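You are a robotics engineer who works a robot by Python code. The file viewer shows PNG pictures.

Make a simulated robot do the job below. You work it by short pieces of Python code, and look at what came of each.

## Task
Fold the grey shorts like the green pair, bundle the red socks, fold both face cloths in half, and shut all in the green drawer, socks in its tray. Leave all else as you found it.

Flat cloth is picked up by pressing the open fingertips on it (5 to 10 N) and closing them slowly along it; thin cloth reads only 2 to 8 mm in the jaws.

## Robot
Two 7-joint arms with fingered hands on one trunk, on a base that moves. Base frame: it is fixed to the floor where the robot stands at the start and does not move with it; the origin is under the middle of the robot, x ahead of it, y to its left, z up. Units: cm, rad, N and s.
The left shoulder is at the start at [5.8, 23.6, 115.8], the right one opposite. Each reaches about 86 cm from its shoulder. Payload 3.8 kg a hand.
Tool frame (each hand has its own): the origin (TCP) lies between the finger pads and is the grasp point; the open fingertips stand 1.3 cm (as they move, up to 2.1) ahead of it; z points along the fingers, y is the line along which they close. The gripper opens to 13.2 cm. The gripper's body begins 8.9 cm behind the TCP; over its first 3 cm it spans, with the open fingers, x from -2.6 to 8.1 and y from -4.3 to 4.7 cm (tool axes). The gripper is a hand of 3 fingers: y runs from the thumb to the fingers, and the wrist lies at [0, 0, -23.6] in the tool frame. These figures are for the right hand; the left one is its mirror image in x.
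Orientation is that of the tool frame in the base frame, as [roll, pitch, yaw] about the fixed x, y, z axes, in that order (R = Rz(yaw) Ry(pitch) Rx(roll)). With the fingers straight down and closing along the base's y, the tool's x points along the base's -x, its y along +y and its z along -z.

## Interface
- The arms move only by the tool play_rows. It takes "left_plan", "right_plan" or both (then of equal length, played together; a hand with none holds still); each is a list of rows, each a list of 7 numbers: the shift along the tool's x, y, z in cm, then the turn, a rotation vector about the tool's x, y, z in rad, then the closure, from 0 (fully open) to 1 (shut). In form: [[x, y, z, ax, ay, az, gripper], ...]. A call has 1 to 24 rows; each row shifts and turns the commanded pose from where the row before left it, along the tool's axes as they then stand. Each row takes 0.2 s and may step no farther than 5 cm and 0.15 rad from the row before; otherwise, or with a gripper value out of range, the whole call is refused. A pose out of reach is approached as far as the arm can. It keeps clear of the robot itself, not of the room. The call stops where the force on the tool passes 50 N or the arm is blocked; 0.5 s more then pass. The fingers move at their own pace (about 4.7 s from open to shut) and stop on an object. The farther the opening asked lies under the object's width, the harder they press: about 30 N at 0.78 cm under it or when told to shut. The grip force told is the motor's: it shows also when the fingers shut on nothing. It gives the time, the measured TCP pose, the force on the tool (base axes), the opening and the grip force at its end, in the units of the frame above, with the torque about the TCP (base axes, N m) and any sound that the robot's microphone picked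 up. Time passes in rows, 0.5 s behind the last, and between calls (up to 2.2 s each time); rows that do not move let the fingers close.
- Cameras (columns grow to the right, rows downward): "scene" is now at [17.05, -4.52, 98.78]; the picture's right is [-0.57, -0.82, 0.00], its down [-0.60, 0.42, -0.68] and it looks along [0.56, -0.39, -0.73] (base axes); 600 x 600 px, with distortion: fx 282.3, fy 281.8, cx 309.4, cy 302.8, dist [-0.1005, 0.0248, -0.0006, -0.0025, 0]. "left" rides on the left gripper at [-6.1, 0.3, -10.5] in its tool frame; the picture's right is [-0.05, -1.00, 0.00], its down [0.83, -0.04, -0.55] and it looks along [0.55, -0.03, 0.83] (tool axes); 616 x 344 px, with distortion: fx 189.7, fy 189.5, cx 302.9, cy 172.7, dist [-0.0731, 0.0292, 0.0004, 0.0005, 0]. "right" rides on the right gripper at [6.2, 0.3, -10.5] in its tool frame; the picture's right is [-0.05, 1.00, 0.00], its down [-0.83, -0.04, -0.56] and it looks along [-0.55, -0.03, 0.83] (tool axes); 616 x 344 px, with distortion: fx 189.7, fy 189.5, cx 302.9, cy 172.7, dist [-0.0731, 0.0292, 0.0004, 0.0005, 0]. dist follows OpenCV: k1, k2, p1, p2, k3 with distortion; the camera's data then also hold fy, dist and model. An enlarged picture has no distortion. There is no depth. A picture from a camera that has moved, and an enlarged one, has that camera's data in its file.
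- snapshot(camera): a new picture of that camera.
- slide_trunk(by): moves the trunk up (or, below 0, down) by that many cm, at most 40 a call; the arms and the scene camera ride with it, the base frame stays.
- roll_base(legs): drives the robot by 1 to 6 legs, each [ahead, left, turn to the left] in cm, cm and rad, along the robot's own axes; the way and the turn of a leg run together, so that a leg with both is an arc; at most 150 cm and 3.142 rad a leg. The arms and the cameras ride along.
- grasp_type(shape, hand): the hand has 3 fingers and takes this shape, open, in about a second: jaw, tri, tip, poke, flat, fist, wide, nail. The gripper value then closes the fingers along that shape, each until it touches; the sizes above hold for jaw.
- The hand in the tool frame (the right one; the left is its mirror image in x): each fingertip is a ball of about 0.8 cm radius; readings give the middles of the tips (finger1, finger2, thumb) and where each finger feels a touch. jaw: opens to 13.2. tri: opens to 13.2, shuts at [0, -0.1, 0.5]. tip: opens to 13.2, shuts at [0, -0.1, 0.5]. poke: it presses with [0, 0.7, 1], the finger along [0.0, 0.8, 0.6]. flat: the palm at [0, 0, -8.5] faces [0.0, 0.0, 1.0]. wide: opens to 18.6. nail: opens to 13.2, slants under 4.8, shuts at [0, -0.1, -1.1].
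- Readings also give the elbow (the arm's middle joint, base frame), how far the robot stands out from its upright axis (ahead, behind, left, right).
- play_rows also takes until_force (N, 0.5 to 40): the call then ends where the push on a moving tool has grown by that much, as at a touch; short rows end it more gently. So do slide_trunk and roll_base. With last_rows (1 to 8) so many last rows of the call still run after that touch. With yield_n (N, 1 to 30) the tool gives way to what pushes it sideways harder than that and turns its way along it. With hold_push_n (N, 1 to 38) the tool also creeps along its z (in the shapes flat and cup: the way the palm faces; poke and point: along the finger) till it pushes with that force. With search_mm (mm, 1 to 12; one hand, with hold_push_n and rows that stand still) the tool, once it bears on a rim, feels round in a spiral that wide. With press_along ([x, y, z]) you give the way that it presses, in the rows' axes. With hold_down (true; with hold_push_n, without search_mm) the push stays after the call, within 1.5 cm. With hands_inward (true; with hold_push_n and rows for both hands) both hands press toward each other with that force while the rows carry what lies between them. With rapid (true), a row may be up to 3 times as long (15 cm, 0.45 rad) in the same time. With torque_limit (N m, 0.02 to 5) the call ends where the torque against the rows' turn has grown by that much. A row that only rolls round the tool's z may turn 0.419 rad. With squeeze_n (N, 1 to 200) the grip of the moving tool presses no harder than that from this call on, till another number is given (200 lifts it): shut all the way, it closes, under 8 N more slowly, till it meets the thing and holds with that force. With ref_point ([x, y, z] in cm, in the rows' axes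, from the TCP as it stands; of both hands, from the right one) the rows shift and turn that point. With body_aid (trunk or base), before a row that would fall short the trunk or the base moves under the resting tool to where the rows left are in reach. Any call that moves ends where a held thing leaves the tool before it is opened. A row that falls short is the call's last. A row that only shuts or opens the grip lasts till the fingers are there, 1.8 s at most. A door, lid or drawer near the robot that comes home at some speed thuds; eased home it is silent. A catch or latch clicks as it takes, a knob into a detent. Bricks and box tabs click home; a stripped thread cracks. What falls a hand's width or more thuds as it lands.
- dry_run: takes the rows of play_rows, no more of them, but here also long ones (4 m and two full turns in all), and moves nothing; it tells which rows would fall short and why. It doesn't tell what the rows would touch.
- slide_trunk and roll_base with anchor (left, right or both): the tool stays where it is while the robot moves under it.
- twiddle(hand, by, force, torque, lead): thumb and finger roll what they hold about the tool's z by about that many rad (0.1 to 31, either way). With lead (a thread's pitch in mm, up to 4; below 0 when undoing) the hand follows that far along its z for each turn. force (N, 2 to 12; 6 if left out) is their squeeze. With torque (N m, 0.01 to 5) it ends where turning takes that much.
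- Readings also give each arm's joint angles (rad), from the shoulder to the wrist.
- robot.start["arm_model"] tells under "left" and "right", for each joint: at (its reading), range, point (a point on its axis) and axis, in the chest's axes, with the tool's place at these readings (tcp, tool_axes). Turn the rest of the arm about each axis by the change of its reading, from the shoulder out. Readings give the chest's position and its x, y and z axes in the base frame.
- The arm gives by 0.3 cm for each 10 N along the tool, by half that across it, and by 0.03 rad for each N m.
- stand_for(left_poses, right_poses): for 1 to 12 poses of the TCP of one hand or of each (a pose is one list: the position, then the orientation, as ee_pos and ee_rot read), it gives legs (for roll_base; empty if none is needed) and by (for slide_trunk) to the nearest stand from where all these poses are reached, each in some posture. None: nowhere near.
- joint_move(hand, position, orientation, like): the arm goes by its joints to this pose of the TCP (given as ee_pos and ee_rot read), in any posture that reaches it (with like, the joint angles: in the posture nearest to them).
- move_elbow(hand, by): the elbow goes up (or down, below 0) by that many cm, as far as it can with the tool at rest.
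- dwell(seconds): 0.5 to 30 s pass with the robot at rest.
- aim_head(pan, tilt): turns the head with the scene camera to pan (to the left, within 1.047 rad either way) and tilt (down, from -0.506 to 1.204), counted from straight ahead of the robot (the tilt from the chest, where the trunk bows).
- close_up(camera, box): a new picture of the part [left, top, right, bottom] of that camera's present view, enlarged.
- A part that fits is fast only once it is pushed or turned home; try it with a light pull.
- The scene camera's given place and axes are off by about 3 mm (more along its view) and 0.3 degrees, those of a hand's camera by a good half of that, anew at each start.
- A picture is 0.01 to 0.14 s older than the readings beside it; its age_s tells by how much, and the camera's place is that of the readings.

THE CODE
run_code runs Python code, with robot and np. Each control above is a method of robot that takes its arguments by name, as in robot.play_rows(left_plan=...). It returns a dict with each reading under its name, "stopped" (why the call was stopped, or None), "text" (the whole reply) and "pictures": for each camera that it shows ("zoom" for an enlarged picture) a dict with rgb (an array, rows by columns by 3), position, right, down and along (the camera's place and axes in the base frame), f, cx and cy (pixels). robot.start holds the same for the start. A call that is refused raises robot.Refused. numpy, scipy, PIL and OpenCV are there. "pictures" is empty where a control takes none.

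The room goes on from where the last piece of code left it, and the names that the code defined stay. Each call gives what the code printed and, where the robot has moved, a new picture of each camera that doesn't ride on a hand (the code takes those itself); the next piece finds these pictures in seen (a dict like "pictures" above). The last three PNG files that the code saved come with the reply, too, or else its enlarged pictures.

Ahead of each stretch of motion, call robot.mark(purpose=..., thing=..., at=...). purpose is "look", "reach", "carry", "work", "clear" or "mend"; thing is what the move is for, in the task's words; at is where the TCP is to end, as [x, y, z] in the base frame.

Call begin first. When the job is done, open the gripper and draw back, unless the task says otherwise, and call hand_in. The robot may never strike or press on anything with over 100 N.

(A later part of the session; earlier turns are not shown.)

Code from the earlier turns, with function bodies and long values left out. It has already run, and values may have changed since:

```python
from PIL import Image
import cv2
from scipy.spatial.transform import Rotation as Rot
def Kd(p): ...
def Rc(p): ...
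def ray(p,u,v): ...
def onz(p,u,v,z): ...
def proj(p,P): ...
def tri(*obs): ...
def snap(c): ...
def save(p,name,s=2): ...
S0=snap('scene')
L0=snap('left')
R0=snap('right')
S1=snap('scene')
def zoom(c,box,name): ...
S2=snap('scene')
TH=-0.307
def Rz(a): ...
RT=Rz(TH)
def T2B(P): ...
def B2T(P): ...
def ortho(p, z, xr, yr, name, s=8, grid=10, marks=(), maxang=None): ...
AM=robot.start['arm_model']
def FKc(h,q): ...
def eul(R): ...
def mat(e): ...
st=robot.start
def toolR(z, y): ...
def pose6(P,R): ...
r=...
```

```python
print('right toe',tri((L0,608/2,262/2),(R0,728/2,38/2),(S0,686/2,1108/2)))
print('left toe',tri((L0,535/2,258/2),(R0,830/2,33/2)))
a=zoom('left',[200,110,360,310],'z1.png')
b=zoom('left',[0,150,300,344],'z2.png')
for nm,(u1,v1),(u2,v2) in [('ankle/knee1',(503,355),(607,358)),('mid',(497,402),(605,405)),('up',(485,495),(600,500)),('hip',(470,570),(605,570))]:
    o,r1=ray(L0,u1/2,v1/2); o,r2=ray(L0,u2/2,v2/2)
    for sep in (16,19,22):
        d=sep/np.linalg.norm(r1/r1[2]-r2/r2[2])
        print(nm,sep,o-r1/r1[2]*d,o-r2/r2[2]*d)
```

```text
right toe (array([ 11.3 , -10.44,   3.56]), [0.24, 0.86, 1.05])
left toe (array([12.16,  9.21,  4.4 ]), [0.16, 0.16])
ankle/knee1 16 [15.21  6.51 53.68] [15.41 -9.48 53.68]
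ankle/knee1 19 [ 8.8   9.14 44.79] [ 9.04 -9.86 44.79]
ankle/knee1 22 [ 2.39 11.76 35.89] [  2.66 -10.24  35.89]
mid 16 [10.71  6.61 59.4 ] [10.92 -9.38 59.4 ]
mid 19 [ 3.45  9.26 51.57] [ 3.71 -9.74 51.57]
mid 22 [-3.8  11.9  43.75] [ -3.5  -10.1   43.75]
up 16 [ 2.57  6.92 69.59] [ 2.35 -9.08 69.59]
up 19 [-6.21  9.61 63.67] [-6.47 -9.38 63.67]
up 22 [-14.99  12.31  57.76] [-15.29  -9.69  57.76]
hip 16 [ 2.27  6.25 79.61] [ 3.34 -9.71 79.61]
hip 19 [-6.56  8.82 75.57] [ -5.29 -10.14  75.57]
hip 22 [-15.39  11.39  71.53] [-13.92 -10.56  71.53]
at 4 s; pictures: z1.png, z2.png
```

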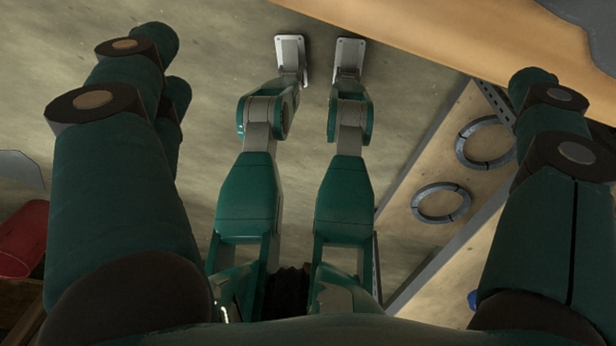

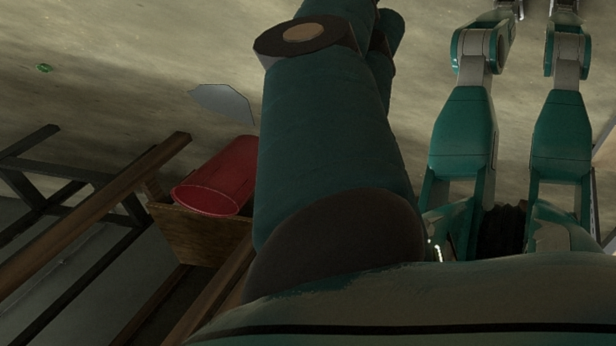

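```python
X,e=tri((S0,912/2,958/2),(L0,755/2,312/2),(R0,518/2,25/2)); print('rack foot',X,B2T(X),e)
for z in (0,10,15):
    print(z,'shelf edge',[B2T(onz(S0,u/2,v/2,z)) for u,v in [(940,960),(1075,1198)]],[B2T(onz(L0,u/2,v/2,z)) for u,v in [(755,315),(640,470)]])
print('handle L base',B2T(tri((S0,592/2,568/2),(S2,472/2,1048/2))[0]),'L corner',B2T(tri((S0,610/2,600/2),(S2,490/2,1098/2))[0]))
print('handle R base',B2T(tri((S0,785/2,528/2),(S2,680/2,960/2),(R0,668/2,350/2))[0]),'R corner',B2T(tri((S0,802/2,558/2),(S2,700/2,997/2),(R0,683/2,316/2))[0]))
print('drawer BR',B2T(tri((S0,998/2,533/2),(R0,366/2,245/2),(S2,893/2,907/2))[0]))
print('drawer BL',B2T(tri((S0,252/2,706/2),(S1,796/2,962/2))[0]),'TL',B2T(tri((S0,130/2,560/2),(S1,826/2,808/2))[0]))
print('table corner',B2T(tri((L0,172/2,95/2),(S1,748/2,730/2))[0]))
print('shorts waist corner',B2T(tri((S0,140/2,370/2),(S1,868/2,655/2))[0]))
print('sh2',B2T(tri((S0,218/2,228/2),(S1,978/2,561/2),(S2,118/2,671/2))[0]))
ortho(S1,86.5,(35,115),(10,130),'o1.png')
```

```text
rack foot [  7.08 -46.71  16.67] [ 20.87 -42.39  16.67] [3.2, 1.97, 3.32]
0 shelf edge [array([ 17.07, -52.16,   0.  ]), array([-11.07, -51.69,   0.  ])] [array([ 12.63, -55.2 ,   0.  ]), array([-67.29, -51.1 ,   0.  ])]
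10 shelf edge [array([ 17.13, -46.8 ,  10.  ]), array([ -8.16, -46.38,  10.  ])] [array([ 16.26, -48.97,  10.  ]), array([-55.76, -45.28,  10.  ])]
15 shelf edge [array([ 17.15, -44.11,  15.  ]), array([ -6.71, -43.72,  15.  ])] [array([ 18.08, -45.86,  15.  ]), array([-50.  , -42.37,  15.  ])]
handle L base [44.41 -5.55 72.75] L corner [40.22 -5.54 73.9 ]
handle R base [ 43.12 -18.97  74.35] R corner [ 40.49 -18.79  73.89]
drawer BR [ 43.27 -42.09  68.44]
drawer BL [43.99 18.65 67.32] TL [44.15 18.73 80.59]
table corner [43.64 23.91 83.88]
shorts waist corner [69.18 25.23 80.36]
sh2 [94.66 21.68 85.19]
at 4 s; pictures: o1.png
```

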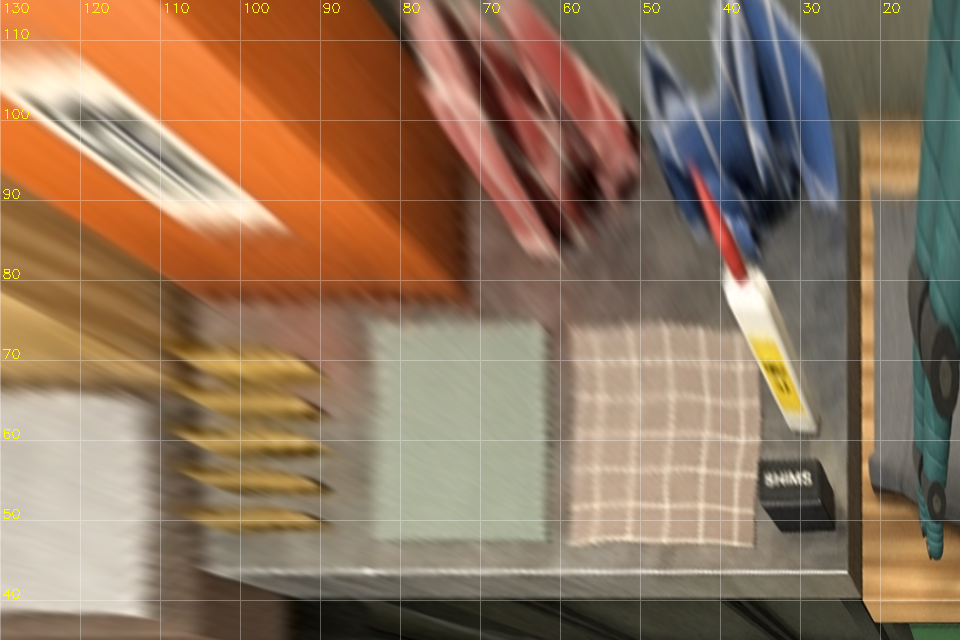

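```python
a=zoom('left',[310,140,616,344],'z1.png')
im=Image.fromarray(a['rgb']); im=Image.fromarray((255*(np.array(im)/255)**0.6).astype(np.uint8)).resize((im.width*2,im.height*2),Image.LANCZOS); im.save('z1.png')
b=zoom('right',[0,0,300,170],'z2.png')
im=Image.fromarray(b['rgb']); im=Image.fromarray((255*(np.array(im)/255)**0.6).astype(np.uint8)).resize((im.width*2,im.height*2),Image.LANCZOS); im.save('z2.png')
for z in (0,20,40,60,80,100,120,140):
    print(z,proj(L0,T2B([17,-49,z]))*2,proj(S0,T2B([17,-49,z]))*2,proj(R0,T2B([17,-49,z]))*2)
```

```text
0 [[745.35 296.64]] [[923.87 968.06]] [[509.89 -16.55]]
20 [[769.55 331.84]] [[988.02 939.16]] [[479.86 -52.96]]
40 [[803.3  381.55]] [[1084.78  894.03]] [[ 419.32 -130.27]]
60 [[853.47 456.38]] [[1250.77  817.07]] [[ 171.66 -495.54]]
80 [[939.64 583.19]] [[1777.86  663.38]] [[-1040926.85 -1375588.25]]
100 [[1265.72  989.19]] [[ 74131.34 -16515.86]] [[-20000. -20000.]]
120 [[32727.81 40126.24]] [[-20000. -20000.]] [[-20000. -20000.]]
140 [[-20000. -20000.]] [[-20000. -20000.]] [[-20000. -20000.]]
at 4 s; pictures: z1.png, z2.png
```

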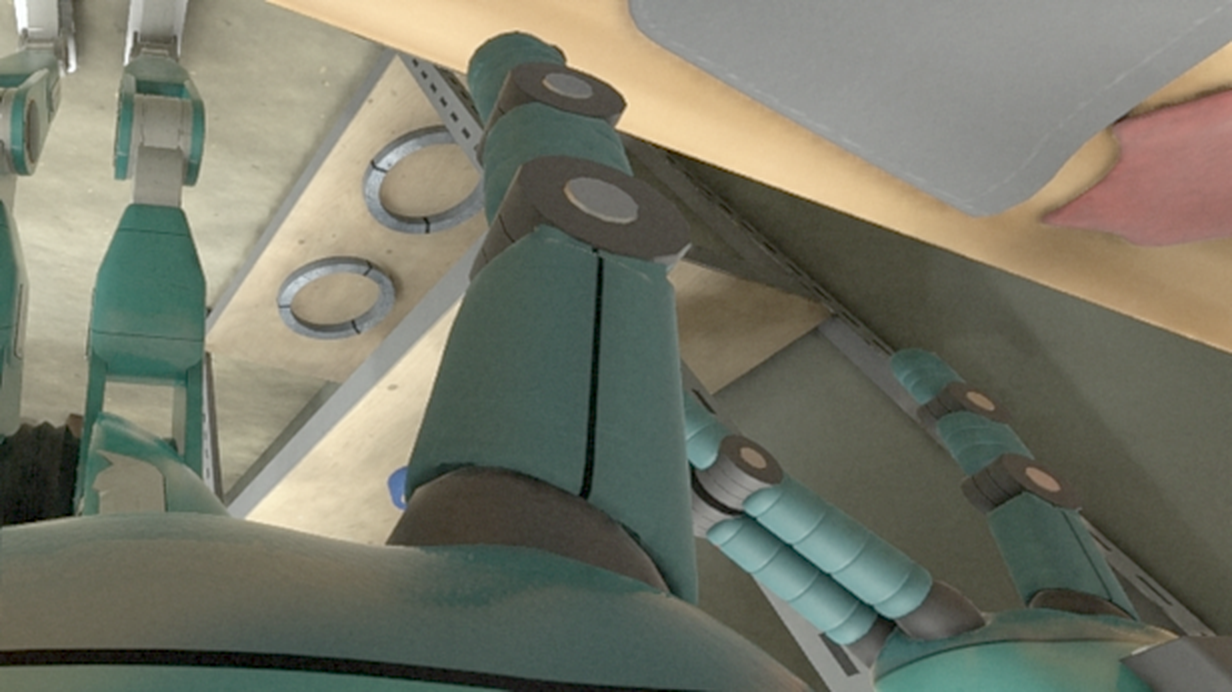

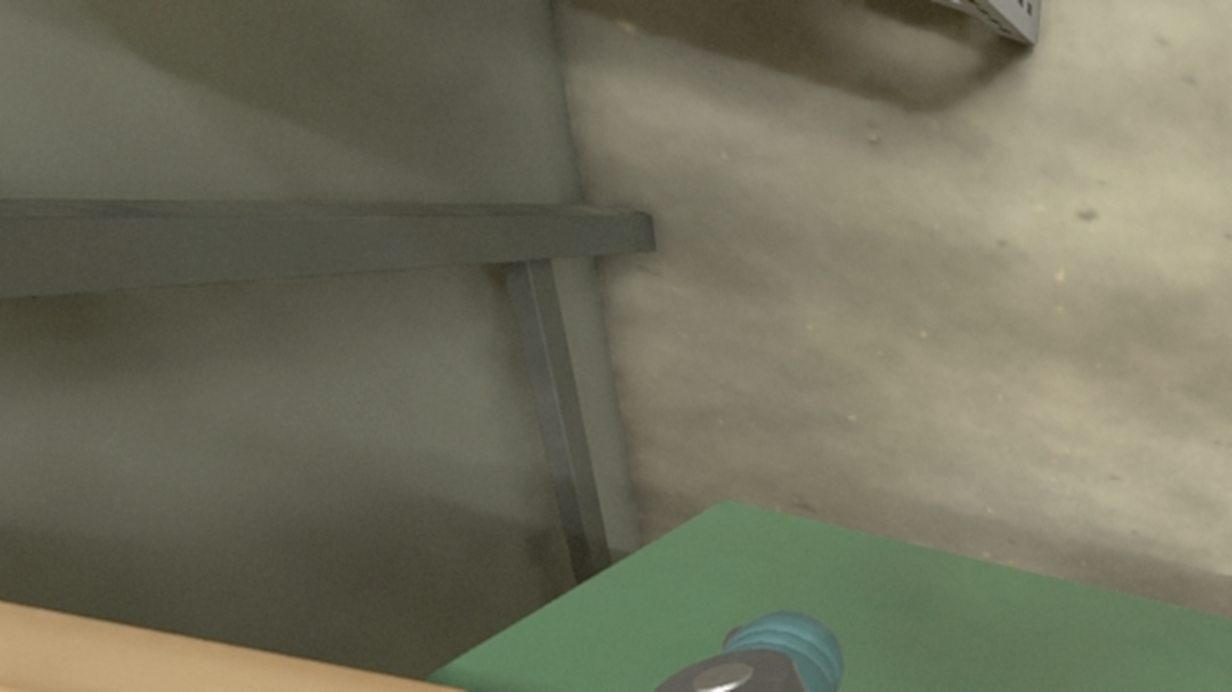

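```python
from scipy.optimize import least_squares
ST={'r':r if False else None}
LAST=dict(robot.start)
def upd(r):
    for k,v in r.items():
        if k!='pictures': LAST[k]=v
    return r
def cur(h):  # table-frame position, base-frame rotation
    return B2T(LAST[h+'_ee_pos']), mat(LAST[h+'_ee_rot'])
def chest_at(X,Y,hd=0.,pitch=0.292,z=114.71,dx=1.48):
    Rb=Rz(TH+hd); C=Rb@Rot.from_euler('y',pitch).as_matrix()
    return T2B([X,Y,0])+Rb@np.array([dx,0.36,z]),C
def chest_now(): return np.array(LAST['chest position']),np.array(LAST['chest axes']).T
def IK(h,P,R,q0,ch=None,w=0.02):
    c,C=ch if ch is not None else chest_now()
    pc=C.T@(T2B(P)-c); Rcx=C.T@R; rg=np.array(AM[h]['range']); q0=np.clip(np.array(q0,float),rg[:,0]+.031,rg[:,1]-.031)
    def f(q):
        p,Rr,_,_=FKc(h,q)
        return np.r_[(p-pc),20*Rot.from_matrix(Rcx.T@Rr).as_rotvec(),w*10*(q-q0)]
    s=least_squares(f,q0,bounds=(rg[:,0]+.03,rg[:,1]-.03))
    p,Rr,pts,_=FKc(h,s.x)
    return s.x,float(np.linalg.norm(s.fun[:6])),B2T(pts@C.T+c)
def tiltR(t,ysign,yaw=0.):
    Q=Rz(yaw)
    return toolR(Q@np.array([np.sin(t),0,-np.cos(t)]),Q@np.array([0,ysign,0.]))
ch=chest_at(27,-1)
qL=LAST['left_joint angles']; qR=LAST['right_joint angles']
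for P,t in [([95,16,86],.55),([76,16,105],.55),([57,16,87],.55),([57,16,87],0.2)]:
    q,e,pts=IK('left',P,tiltR(t,1),qL,ch); print('L',P,t,q,round(e,2),pts[3])
for P,t in [([104,-20,86],.55),([104,-20,86],.65),([76,-20,112],.55),([47,-20,87],.55),([47,-20,87],0.2)]:
    q,e,pts=IK('right',P,tiltR(t,-1),qL,ch); print('R mirrored',P,t,q,round(e,2),pts[3])
    q,e,pts=IK('right',P,tiltR(t,1),qR,ch); print('R as is',P,t,q,round(e,2),pts[3])
```

```text
L [95, 16, 86] 0.55 [ 1.6   0.86 -1.39  1.41 -2.1   1.04 -0.49] 0.0 [ 62.12  36.74 112.66]
L [76, 16, 105] 0.55 [ 1.76  1.24 -1.07  2.22 -1.84  1.56 -0.18] 0.0 [ 56.16  44.74 121.74]
L [57, 16, 87] 0.55 [ 1.3   0.82 -1.21  2.48 -2.23  1.98  0.28] 7.25 [ 59.3   38.2  104.19]
L [57, 16, 87] 0.2 [ 1.    0.89 -0.74  2.48 -1.97  1.98 -0.03] 2.66 [53.62 42.82 99.82]
R mirrored [104, -20, 86] 0.55 [ 1.64  0.64 -1.36  0.78 -1.87  0.92 -0.96] 0.01 [ 64.33 -31.01 111.38]
R as is [104, -20, 86] 0.55 [-1.12  2.54  1.09  1.59  1.26 -0.35 -0.47] 17.0 [ 52.77 -44.83 124.16]
R mirrored [104, -20, 86] 0.65 [ 1.62  0.71 -1.41  0.94 -2.    0.83 -0.77] 0.0 [ 63.76 -33.32 111.44]
R as is [104, -20, 86] 0.65 [-1.12  2.54  1.08  1.6   1.08 -0.33 -0.31] 16.56 [ 52.76 -44.86 124.13]
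R mirrored [76, -20, 112] 0.55 [ 1.84  1.32 -0.96  2.14 -1.67  1.63 -0.32] 0.0 [ 54.05 -47.24 124.41]
R as is [76, -20, 112] 0.55 [-0.21  2.54  0.85  2.01  1.85 -1.   -0.45] 0.01 [ 43.99 -41.73 138.17]
R mirrored [47, -20, 87] 0.55 [ 2.51 -0.37 -2.08  2.48 -1.76  1.22  1.8 ] 11.03 [ 50.2    2.62 123.18]
R as is [47, -20, 87] 0.55 [-1.12  2.54  1.19  2.48  1.33 -1.09  0.15] 12.5 [ 52.81 -44.67 124.41]
R mirrored [47, -20, 87] 0.2 [ 1.03  0.91 -0.85  2.48 -1.75  1.98  0.11] 9.28 [ 54.1  -44.17 100.64]
R as is [47, -20, 87] 0.2 [-1.12  2.54  1.22  2.48  1.52 -1.1   0.06] 7.21 [ 52.82 -44.64 124.48]
at 4 s; pictures: none, as the robot has not moved
```

```python
from scipy.spatial.transform import Slerp
GRIP={'left':0.,'right':0.}
def rows_from(P0,R0,poses):
    rows=[]; P=T2B(P0); R=R0
    for Pn,Rn,g in poses:
        Pb=T2B(Pn); d=R.T@(Pb-P); w=Rot.from_matrix(R.T@Rn).as_rotvec()
        rows.append([float(x) for x in list(d)+list(w)+[min(1,max(0,g))]]); P=Pb; R=Rn
    return rows
def need(P0,R0,wps,step=4.,ang=0.13):
    L=0;P=np.array(P0);R=R0;out=[]
    for Pn,Rn,g in wps:
        out.append(max(np.linalg.norm(np.array(Pn)-P)/step,Rot.from_matrix(R.T@Rn).magnitude()/ang,1e-3)); P=np.array(Pn);R=Rn
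    return np.array(out)
def sample(P0,R0,g0,wps,seg,n,smooth=True):
    s=np.r_[0,np.cumsum(seg)]; s=s/s[-1]
    Ps=np.array([P0]+[w[0] for w in wps],float); Rs=Rot.from_matrix([R0]+[w[1] for w in wps]); gs=[g0]+[w[2] for w in wps]
    u=np.arange(1,n+1)/n; u[-1]=1; s[-1]=1
    if smooth and len(wps)>1:
        from scipy.interpolate import PchipInterpolator
        PP=PchipInterpolator(s,Ps)(u)
    else: PP=np.stack([np.interp(u,s,Ps[:,k]) for k in range(3)],1)
    RR=Slerp(s,Rs)(u).as_matrix(); gg=np.interp(u,s,gs)
    return list(zip(PP,RR,gg))
def plan(left=None,right=None,step=3.5,ang=0.12,n=None,smooth=True):
    W={h:w for h,w in (('left',left),('right',right)) if w}
    for h in W:
        P0,R0=cur(h); g=GRIP[h]; R=R0; o=[]
        for w in W[h]:
            w=list(w)+[None]*(3-len(w)); R=R if w[1] is None else w[1]; g=g if w[2] is None else w[2]; o.append((np.array(w[0],float),R,g))
        W[h]=o
    segs={h:need(*cur(h),W[h],step,ang) for h in W}
    if len(W)==2 and len(W['left'])==len(W['right']):
        m=np.maximum(segs['left'],segs['right']); segs={h:m for h in W}
    if n is None: n=max(1,int(np.ceil(max(s.sum() for s in segs.values()))))
    return {h+'_plan':rows_from(*cur(h),sample(*cur(h),GRIP[h],W[h],segs[h],n,smooth)) for h in W}
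def brief(r):
    print('t',r.get('t'),'stopped:',r.get('stopped'))
    for h in ('left','right'):
        print(' ',h,B2T(r[h+'_ee_pos']),'z',B2T(mat(r[h+'_ee_rot'])[:,2]),'F',B2T(r[h+'_ft_force']),'open',r[h+'_opening'],'gf',r[h+'_grip_force'],'q',np.array(r[h+'_joint angles']),'elb',B2T(r[h+'_elbow']))
    known=('t:','left_ee','right_ee','left_ft','right_ft','left_torque','right_torque','left_open','right_open','left_grip','right_grip','left_shape','right_shape','left_joint','right_joint','left_elbow','right_elbow','trunk travel','robot x','stands out','chest','head pan','left_fingertips','right_fingertips')
    for l in r['text'].split('\n'):
        if not l.startswith(known): print('   >',l)
def play(pl,quiet=False,**kw):
    n=len(next(iter(pl.values())))
    for i in range(0,n,24):
        r=upd(robot.play_rows(**{k:v[i:i+24] for k,v in pl.items()},**kw))
        for k,v in pl.items(): GRIP[k[:-5]]=v[i:i+24][-1][6]
        if r['stopped']: break
    if not quiet: brief(r)
    return r
def dry(pl):
    print(robot.dry_run(**{k:v[:24] for k,v in pl.items()})['text'])
def mark(p,t,P): robot.mark(purpose=p,thing=t,at=[float(v) for v in T2B(P)])
def base():
    x,y,a=LAST['robot x, y, heading']; return B2T([x,y,0])[:2],a-TH
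def leg_to(X,Y,hd=0.):
    (x,y),a=base(); th=hd-a; d=(Rz(-a)@np.array([X-x,Y-y,0]))[:2]
    V=np.eye(2) if abs(th)<1e-4 else np.array([[np.sin(th),-(1-np.cos(th))],[1-np.cos(th),np.sin(th)]])/th
    v=np.linalg.solve(V,d); return [float(v[0]),float(v[1]),float(th)]
mark('reach','grey shorts',[95,16,86])
for h in ('left','right'):
    r=upd(robot.grasp_type(shape='tip',hand=h)); print(r[h+'_fingertips'],r[h+'_opening'])
PR,RR=cur('right')
pl=plan(left=[(B2T([53,13,106]),tiltR(.55,1,-TH),0.2)],right=[(PR+[0,0,10],None,0.1),(B2T([38,-33,104]),RR,0.4)])
dry(pl)
```

```text
[[-1.12, 7.36, 0.51], [1.24, 7.39, 0.47], [0.03, -7.49, 0.37]] 13.19
[[1.24, 7.44, 0.51], [-1.26, 7.48, 0.44], [-0.05, -7.46, 0.4]] 13.19
every row is in reach
left fingertips at the last pose, as now bent (base frame): [[54.3, 20.4, 106.2], [52.2, 20.4, 104.9], [53.2, 5.5, 105.6]]
right fingertips at the last pose, as now bent (base frame): [[36.8, -25.6, 103.5], [39.2, -25.6, 103.5], [38.0, -40.5, 103.6]]
at 5 s; pictures: scene
```

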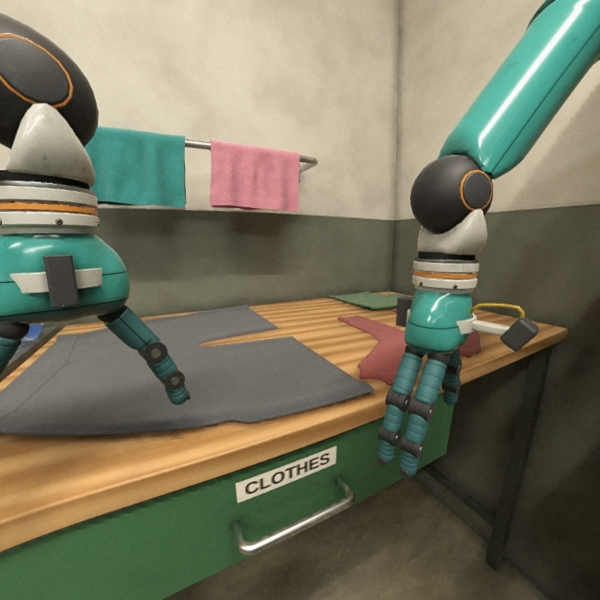

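```python
r=play(pl)
print(r['left_fingertips'],r['right_fingertips'],r['stands out'])
leg=leg_to(22,-1); print(leg)
```

```text
t 6.2 stopped: stopped in row 3 (right hand): the arm was blocked; the commanded pose is now the measured one
  left [43.88  8.02 92.23] z [ 0.05  0.01 -1.  ] F [ 0.38 -0.2   0.4 ] open 12.62 gf 16.5 q [ 1.79  0.48 -1.25  1.62 -1.65  1.59 -0.06] elb [ 29.13  34.43 115.11]
  right [ 36.41 -25.01  87.98] z [ 0.01  0.01 -1.  ] F [0.1  0.03 0.1 ] open 12.24 gf 16.4 q [ 0.02  2.31 -0.19  2.48  1.7  -0.7  -0.68] elb [ 26.11 -42.61 133.81]
   > left joints allow a turn about the tool's z of: [2.793, -3.142]
   > right joints allow a turn about the tool's z of: [3.665, -2.269]
   > the right forearm leant on something, up to 28 N
   > stops so far: 1
   > stopped in row 3 (right hand): the arm was blocked; the commanded pose is now the measured one
[[-1.25, 6.44, 0.79], [1.21, 6.38, 0.77], [-0.09, -6.11, 0.77]] [[1.19, 5.57, 0.98], [-1.17, 5.63, 1.02], [-0.04, -5.19, 1.0]] [52.0, 28.0, 32.0, 56.0]
[21.75443560706982, -3.958023407813714, -0.303]
at 6 s; pictures: scene
```

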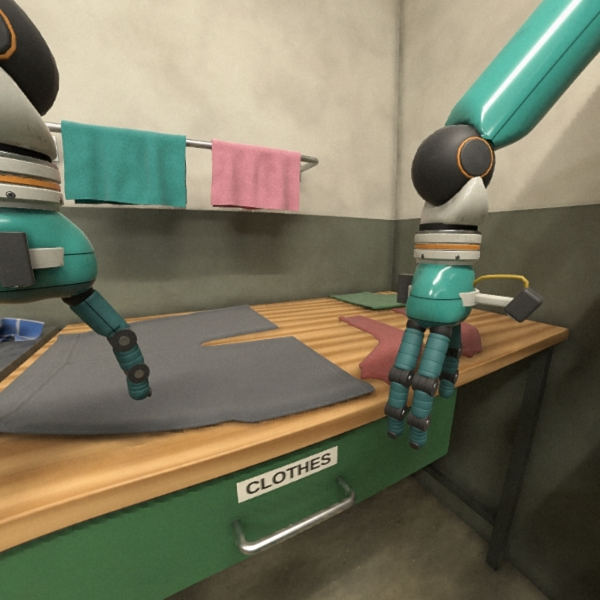

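```python
print(r['text'])
L1=snap('left');R1=snap('right');S3=snap('scene')
g=lambda p:(255*(p['rgb']/255)**0.6).astype(np.uint8)
save(g(L1),'l.png');save(g(R1),'r.png')
print('foot',B2T(onz(R0,518/2,25/2,0)),B2T(onz(S0,917/2,966/2,0)),B2T(onz(S0,904/2,942/2,0)))
print('post in S0, upper edge',[B2T(onz(S0,1200/2,765/2,z)) for z in (40,50,60,70)])
print('post in S0, lower edge',[B2T(onz(S0,1200/2,830/2,z)) for z in (40,50,60,70)])
```

```text
t: 6.2
left_ee_pos: [44.25, -5.62, 92.23]
left_ee_rot: [-3.136, 0.054, 3.14]
left_ft_force: [0.3, -0.3, 0.4]
left_torque: [0.06, 0.06, 0.0]
left_opening: 12.62
left_grip_force: 16.5
left_shape: tip
left_fingertips: [[-1.25, 6.44, 0.79], [1.21, 6.38, 0.77], [-0.09, -6.11, 0.77]]
left_joint angles: [1.794, 0.478, -1.246, 1.62, -1.649, 1.592, -0.061]
left_elbow: [38.17, 24.02, 115.11]
right_ee_pos: [27.15, -34.84, 87.98]
right_ee_rot: [3.136, 0.009, -3.139]
right_ft_force: [0.1, 0.0, 0.1]
right_torque: [0.01, 0.02, 0.01]
right_opening: 12.24
right_grip_force: 16.4
right_shape: tip
right_fingertips: [[1.19, 5.57, 0.98], [-1.17, 5.63, 1.02], [-0.04, -5.19, 1.0]]
right_joint angles: [0.024, 2.309, -0.192, 2.478, 1.695, -0.705, -0.681]
right_elbow: [12.01, -48.51, 133.81]
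left joints allow a turn about the tool's z of: [2.793, -3.142]
right joints allow a turn about the tool's z of: [3.665, -2.269]
the right forearm leant on something, up to 28 N
trunk travel left (down, up): [-44.2, 3.9]
robot x, y, heading: [-0.13, -0.35, -0.004]
stands out: [52.0, 28.0, 32.0, 56.0]
chest position: [1.47, 0.03, 114.71]
chest axes: [[0.9574, 0.0016, -0.2889], [-0.0017, 1.0, -0.0001], [0.2889, 0.0006, 0.9574]]
head pan, tilt: [-0.799, 0.202]
stops so far: 1
stopped in row 3 (right hand): the arm was blocked; the commanded pose is now the measured one
foot [ 22.8  -46.68   0.  ] [ 17.63 -48.13   0.  ] [ 21.32 -48.15   0.  ]
post in S0, upper edge [array([ 23.29, -75.24,  40.  ]), array([ 22.33, -62.3 ,  50.  ]), array([ 21.36, -49.35,  60.  ]), array([ 20.4 , -36.41,  70.  ])]
post in S0, lower edge [array([ 17.58, -67.43,  40.  ]), array([ 17.59, -55.82,  50.  ]), array([ 17.59, -44.2 ,  60.  ]), array([ 17.6 , -32.59,  70.  ])]
at 6 s; pictures: l.png, r.png
```

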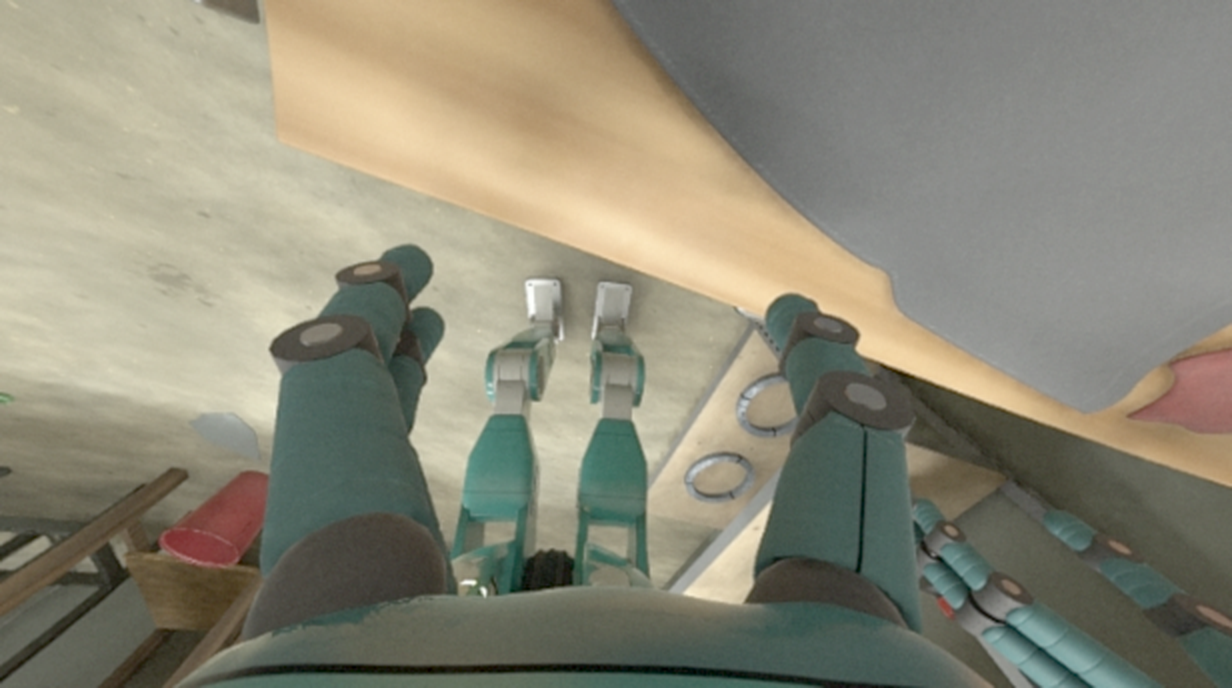

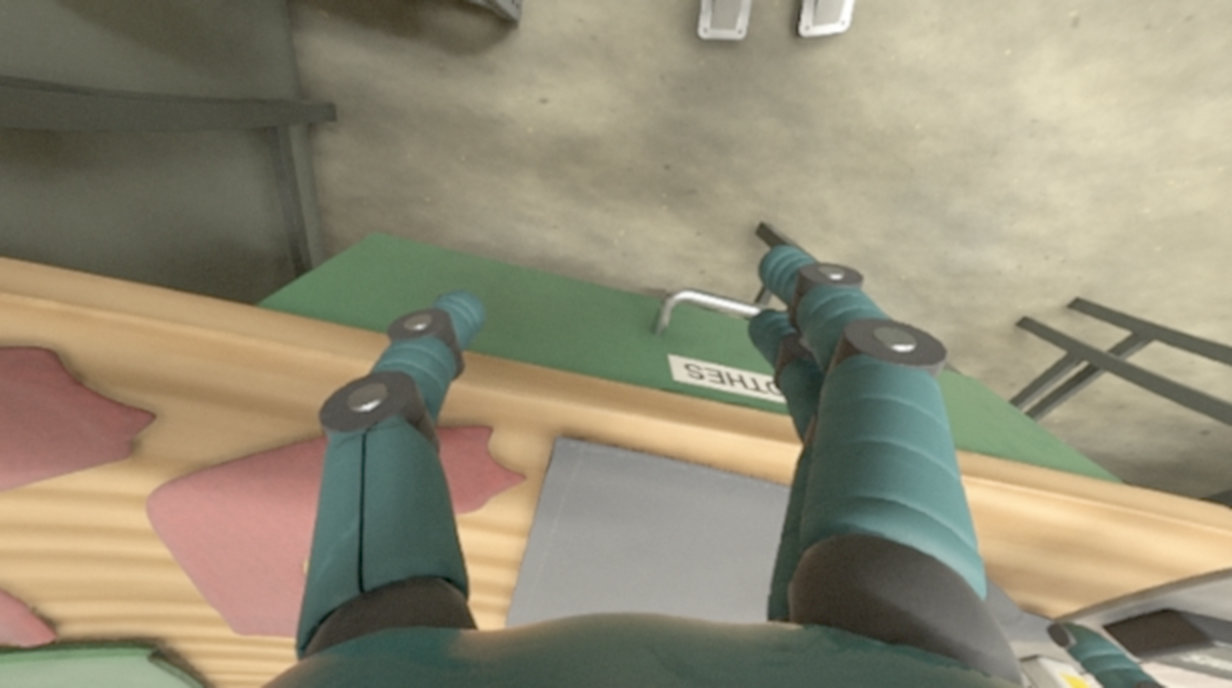

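```python
mark('mend','grey shorts (right elbow clear of the rack)',[41,-20,88])
leg=leg_to(5,5,base()[1]); print(leg)
r=upd(robot.roll_base(legs=[leg])); brief(r); print(base(),r['left_fingertips'],r['right_fingertips'])
```

```text
[6.392751527806002, 3.630820942790637, 0.0]
t 7.8 stopped: None
  left [48.62 13.38 92.25] z [ 0.05  0.01 -1.  ] F [ 0.22 -0.03 -0.1 ] open 12.2 gf 0.0 q [ 1.79  0.48 -1.25  1.62 -1.65  1.59 -0.06] elb [ 34.04  39.86 115.12]
  right [ 41.29 -19.63  87.97] z [ 0.01  0.01 -1.  ] F [ 0.03 -0.1   0.1 ] open 12.08 gf 0.0 q [ 0.02  2.31 -0.19  2.48  1.69 -0.71 -0.68] elb [ 31.17 -37.11 133.8 ]
   > the right forearm leant on something, up to 16 N
   > stops so far: 1
(array([5.3 , 5.47]), 0.313) [[-1.14, 6.84, 0.64], [1.19, 6.91, 0.61], [0.01, -7.07, 0.4]] [[1.21, 6.79, 0.55], [-1.21, 6.86, 0.61], [-0.01, -6.88, 0.42]]
at 8 s; pictures: scene
```

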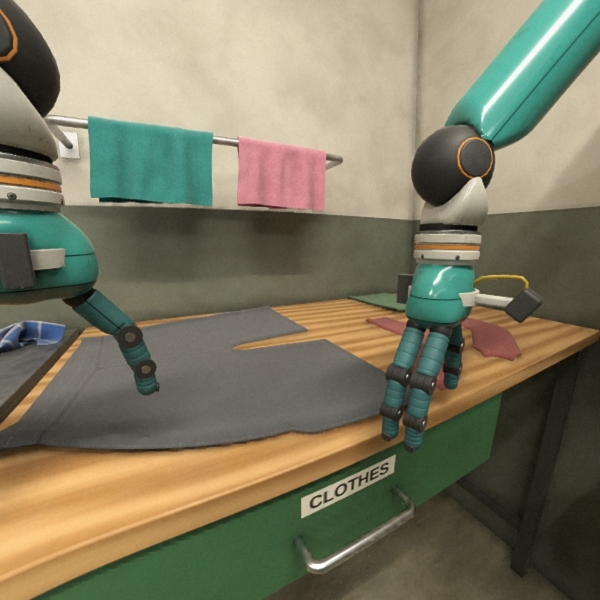

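```python
S4=snap('scene')
def rel(P):
    (x,y),a=base(); return Rz(a)@np.array(P,float)+[x,y,0]
GRIP['left']=0.075;GRIP['right']=0.085
mark('reach','grey shorts',[95,16,86])
PR,RR=cur('right')
pl=plan(left=[(rel([51,13,106]),tiltR(.55,1,base()[1]),0.25)],right=[(PR+[3,0,4],None,0.15),(rel([43,-33,102]),RR,0.45)])
dry(pl)
r=play(pl); print(r['left_fingertips'],r['right_fingertips'],r['stands out'])
for nm,a,b in [('pinkTL',(211.5,140),(238,137)),('pinkTR',(299.5,153.5),(326,150)),('pinkBL',(211,206),(237,206)),('pinkBR',(298,211),(325,210))]:
    X,e=tri((S3,*a),(S4,*b)); print(nm,B2T(X),e)
```

```text
every row is in reach
left fingertips at the last pose, as now bent (base frame): [[59.0, 23.9, 106.1], [56.9, 23.8, 104.8], [57.9, 9.8, 105.6]]
right fingertips at the last pose, as now bent (base frame): [[48.7, -22.3, 101.4], [51.1, -22.3, 101.5], [50.0, -36.0, 101.6]]
t 9.7 stopped: None
  left [ 49.86  33.64 106.04] z [ 0.5   0.16 -0.85] F [ 0.72 -0.3   0.  ] open 9.69 gf 0.1 q [ 1.84  1.11 -1.13  2.09 -1.84  1.58 -0.18] elb [ 22.31  55.01 122.51]
  right [ 56.44 -12.65 101.95] z [ 0.01  0.01 -1.  ] F [-0.26 -0.5   0.  ] open 7.68 gf 8.7 q [-0.33  2.42  0.55  1.81  2.24 -1.19 -1.06] elb [ 35.2  -31.95 134.71]
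   > left joints allow a turn about the tool's z of: [2.793, -3.316]
   > right joints allow a turn about the tool's z of: [4.189, -1.92]
   > stops so far: 1
[[-1.23, 5.65, 0.52], [1.26, 5.68, 0.6], [-0.01, -5.81, 0.41]] [[1.15, 4.42, 0.56], [-1.17, 4.52, 0.51], [-0.05, -4.87, 0.44]] [54.0, 28.0, 48.0, 53.0]
pinkTL [ 95.15 -14.66 130.48] [0.02, 0.02]
pinkTR [ 90.58 -36.73 129.09] [0.23, 0.23]
pinkBL [ 95.25 -13.9  114.2 ] [0.11, 0.11]
pinkBR [ 88.45 -35.18 113.41] [0.08, 0.08]
at 10 s; pictures: scene
```

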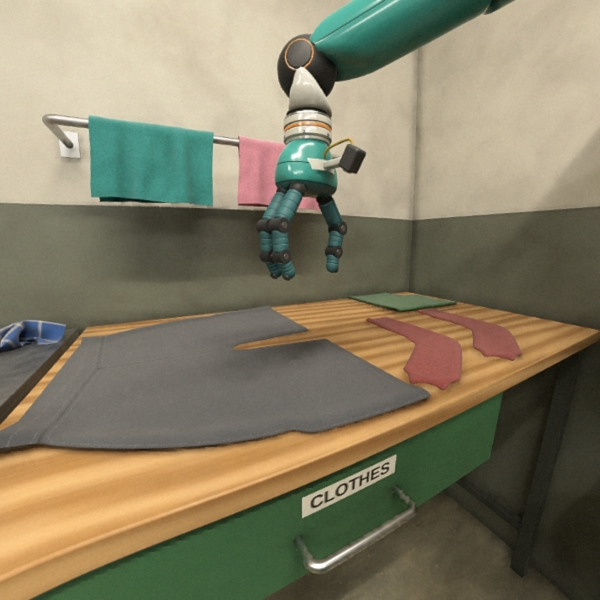

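```python
S5=snap('scene'); R5=snap('right'); L5=snap('left')
mark('reach','grey shorts',[82,11,106])
leg=leg_to(30,-2); print(leg)
r=upd(robot.roll_base(legs=[leg])); brief(r); print(base(),r['stands out'],r['chest position'])
S6=snap('scene'); R6=snap('right'); L6=snap('left')
save(R6,'r.png'); save(L6,'l.png'); save(S6,'s.png')
```

```text
[23.315416555640386, -11.284048316329574, -0.313]
t 15.8 stopped: stopped in leg 1: the robot was blocked (the scanner: something stands in the base's way); the commanded pose is now the measured one
  left [ 74.51  17.35 105.99] z [ 0.52  0.04 -0.85] F [ 0.91 -0.23 -0.1 ] open 9.69 gf 0.1 q [ 1.84  1.11 -1.13  2.09 -1.84  1.57 -0.18] elb [ 52.81  44.53 122.51]
  right [ 70.09 -29.16 101.98] z [ 0.01  0.   -1.  ] F [ 0.03 -0.1  -0.1 ] open 7.26 gf 0.1 q [-0.32  2.42  0.55  1.81  2.24 -1.19 -1.06] elb [ 44.9  -43.03 134.69]
   > stops so far: 2
   > stopped in leg 1: the robot was blocked (the scanner: something stands in the base's way); the commanded pose is now the measured one
(array([24.28,  0.35]), 0.07499999999999998) [54.0, 28.0, 48.0, 53.0] [24.59, -7.26, 114.7]
at 16 s; pictures: scene, r.png, l.png, s.png
```

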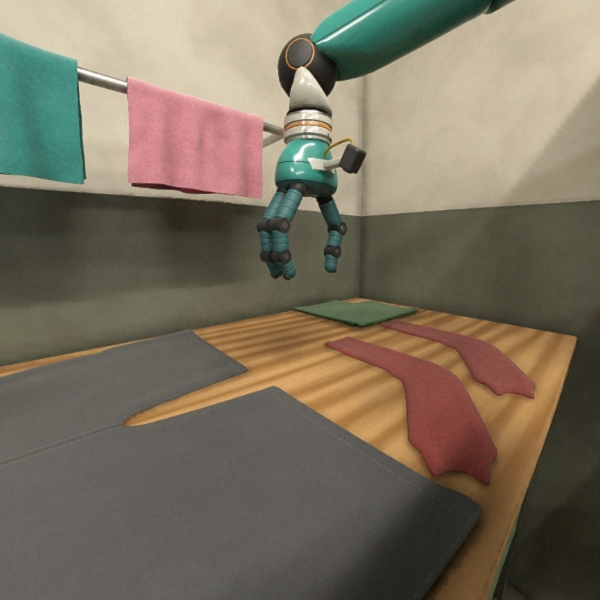

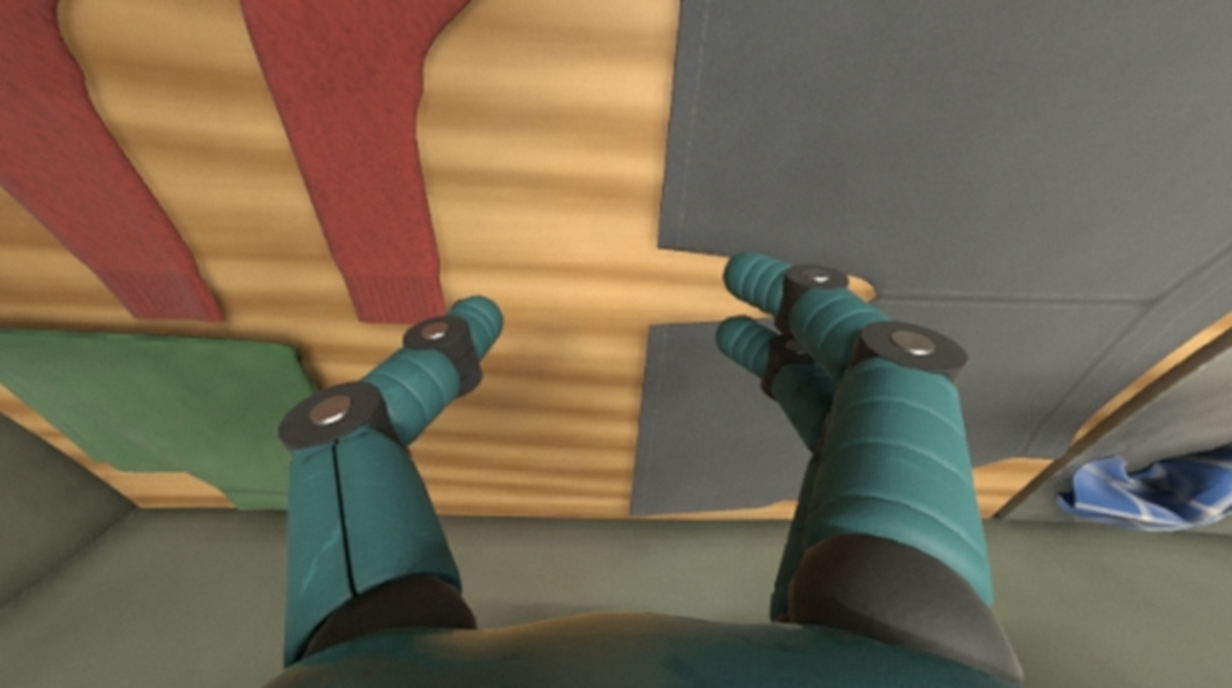

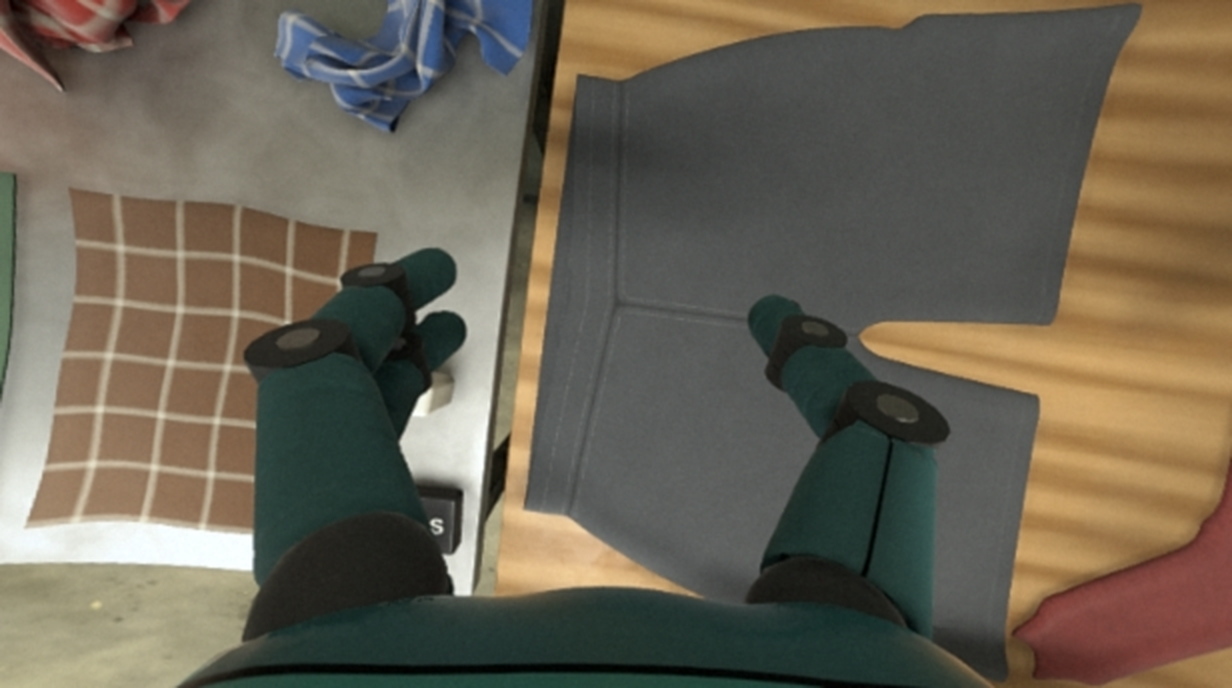

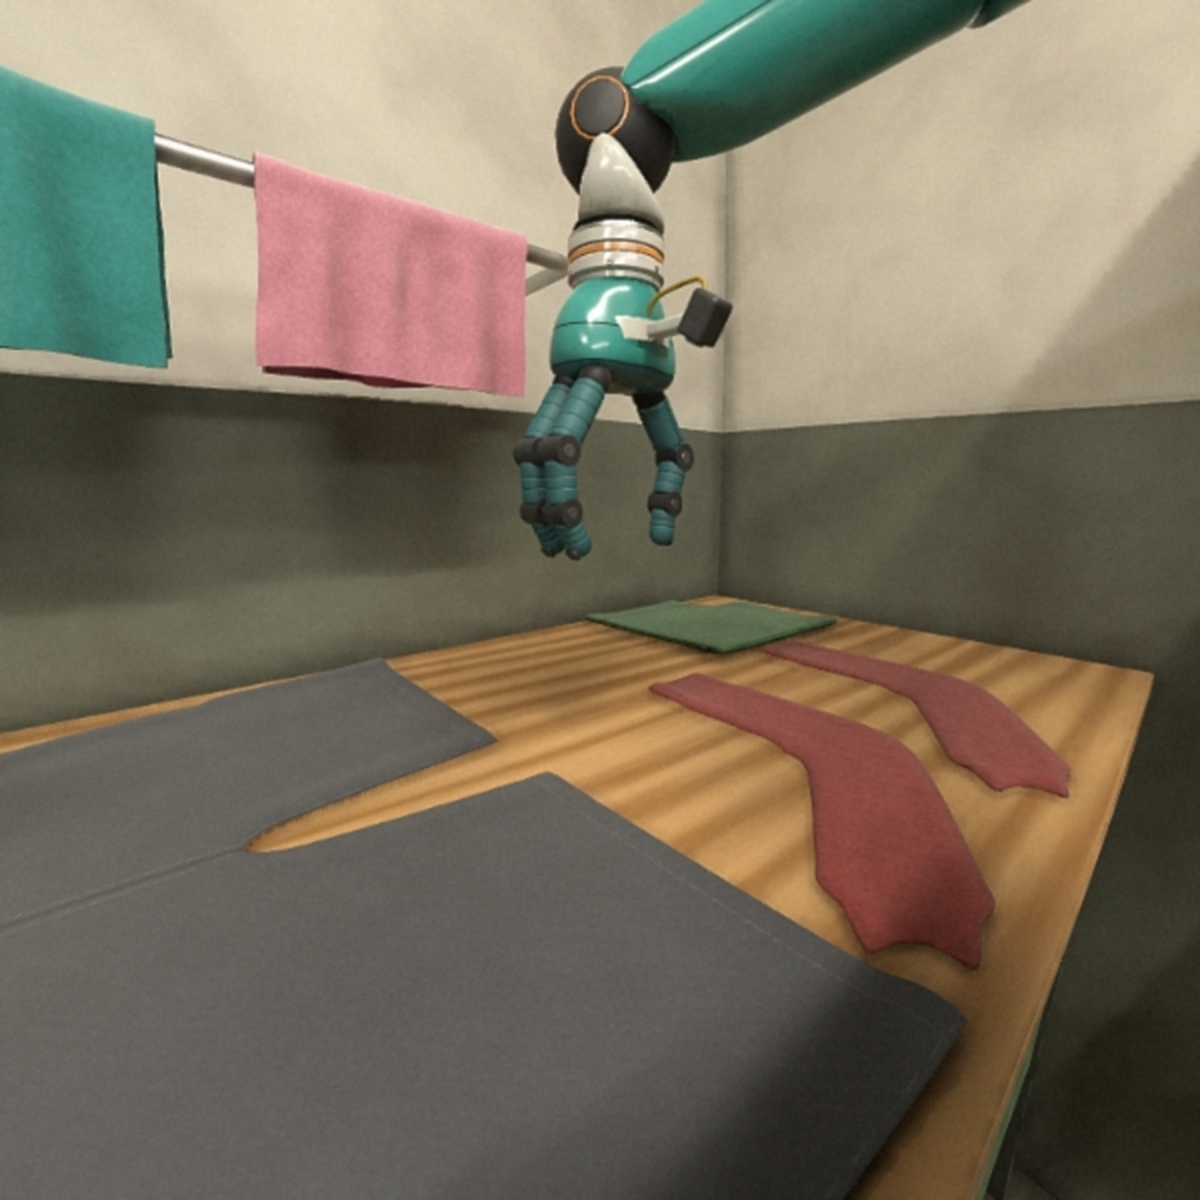

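```python
for nm,a,b,c in [('hem far outer',(1142,4),(632,513),(384,659)),('hem far inner',(1055,324),(650,325),(496,740)),('hem near inner',(1038,396),(659,247),(549,771)),('crotch',(859,338),(876,296),(246,848))]:
    X,e=tri((L6,a[0]/2,a[1]/2),(R6,b[0]/2,b[1]/2),(S6,c[0]/2,c[1]/2)); print(nm,B2T(X),e)
ortho(L6,85.0,(40,112),(-35,35),'o1.png',s=12)
Zg=zoom('right',[0,150,180,270],'z1.png')
ortho(Zg,86.0,(75,112),(-95,-50),'o2.png',s=18,grid=5)
Zs=zoom('scene',[285,270,425,350],'z2.png')
```

```text
hem far outer [107.32 -25.36  85.32] [0.2, 0.56, 0.72]
hem far inner [ 80.15 -25.32  84.77] [0.13, 0.36, 0.4]
hem near inner [ 73.2  -25.36  84.64] [0.09, 0.55, 0.6]
crotch [76.7  -6.74 84.66] [0.14, 0.54, 0.49]
at 16 s; pictures: z1.png, o2.png, z2.png
```

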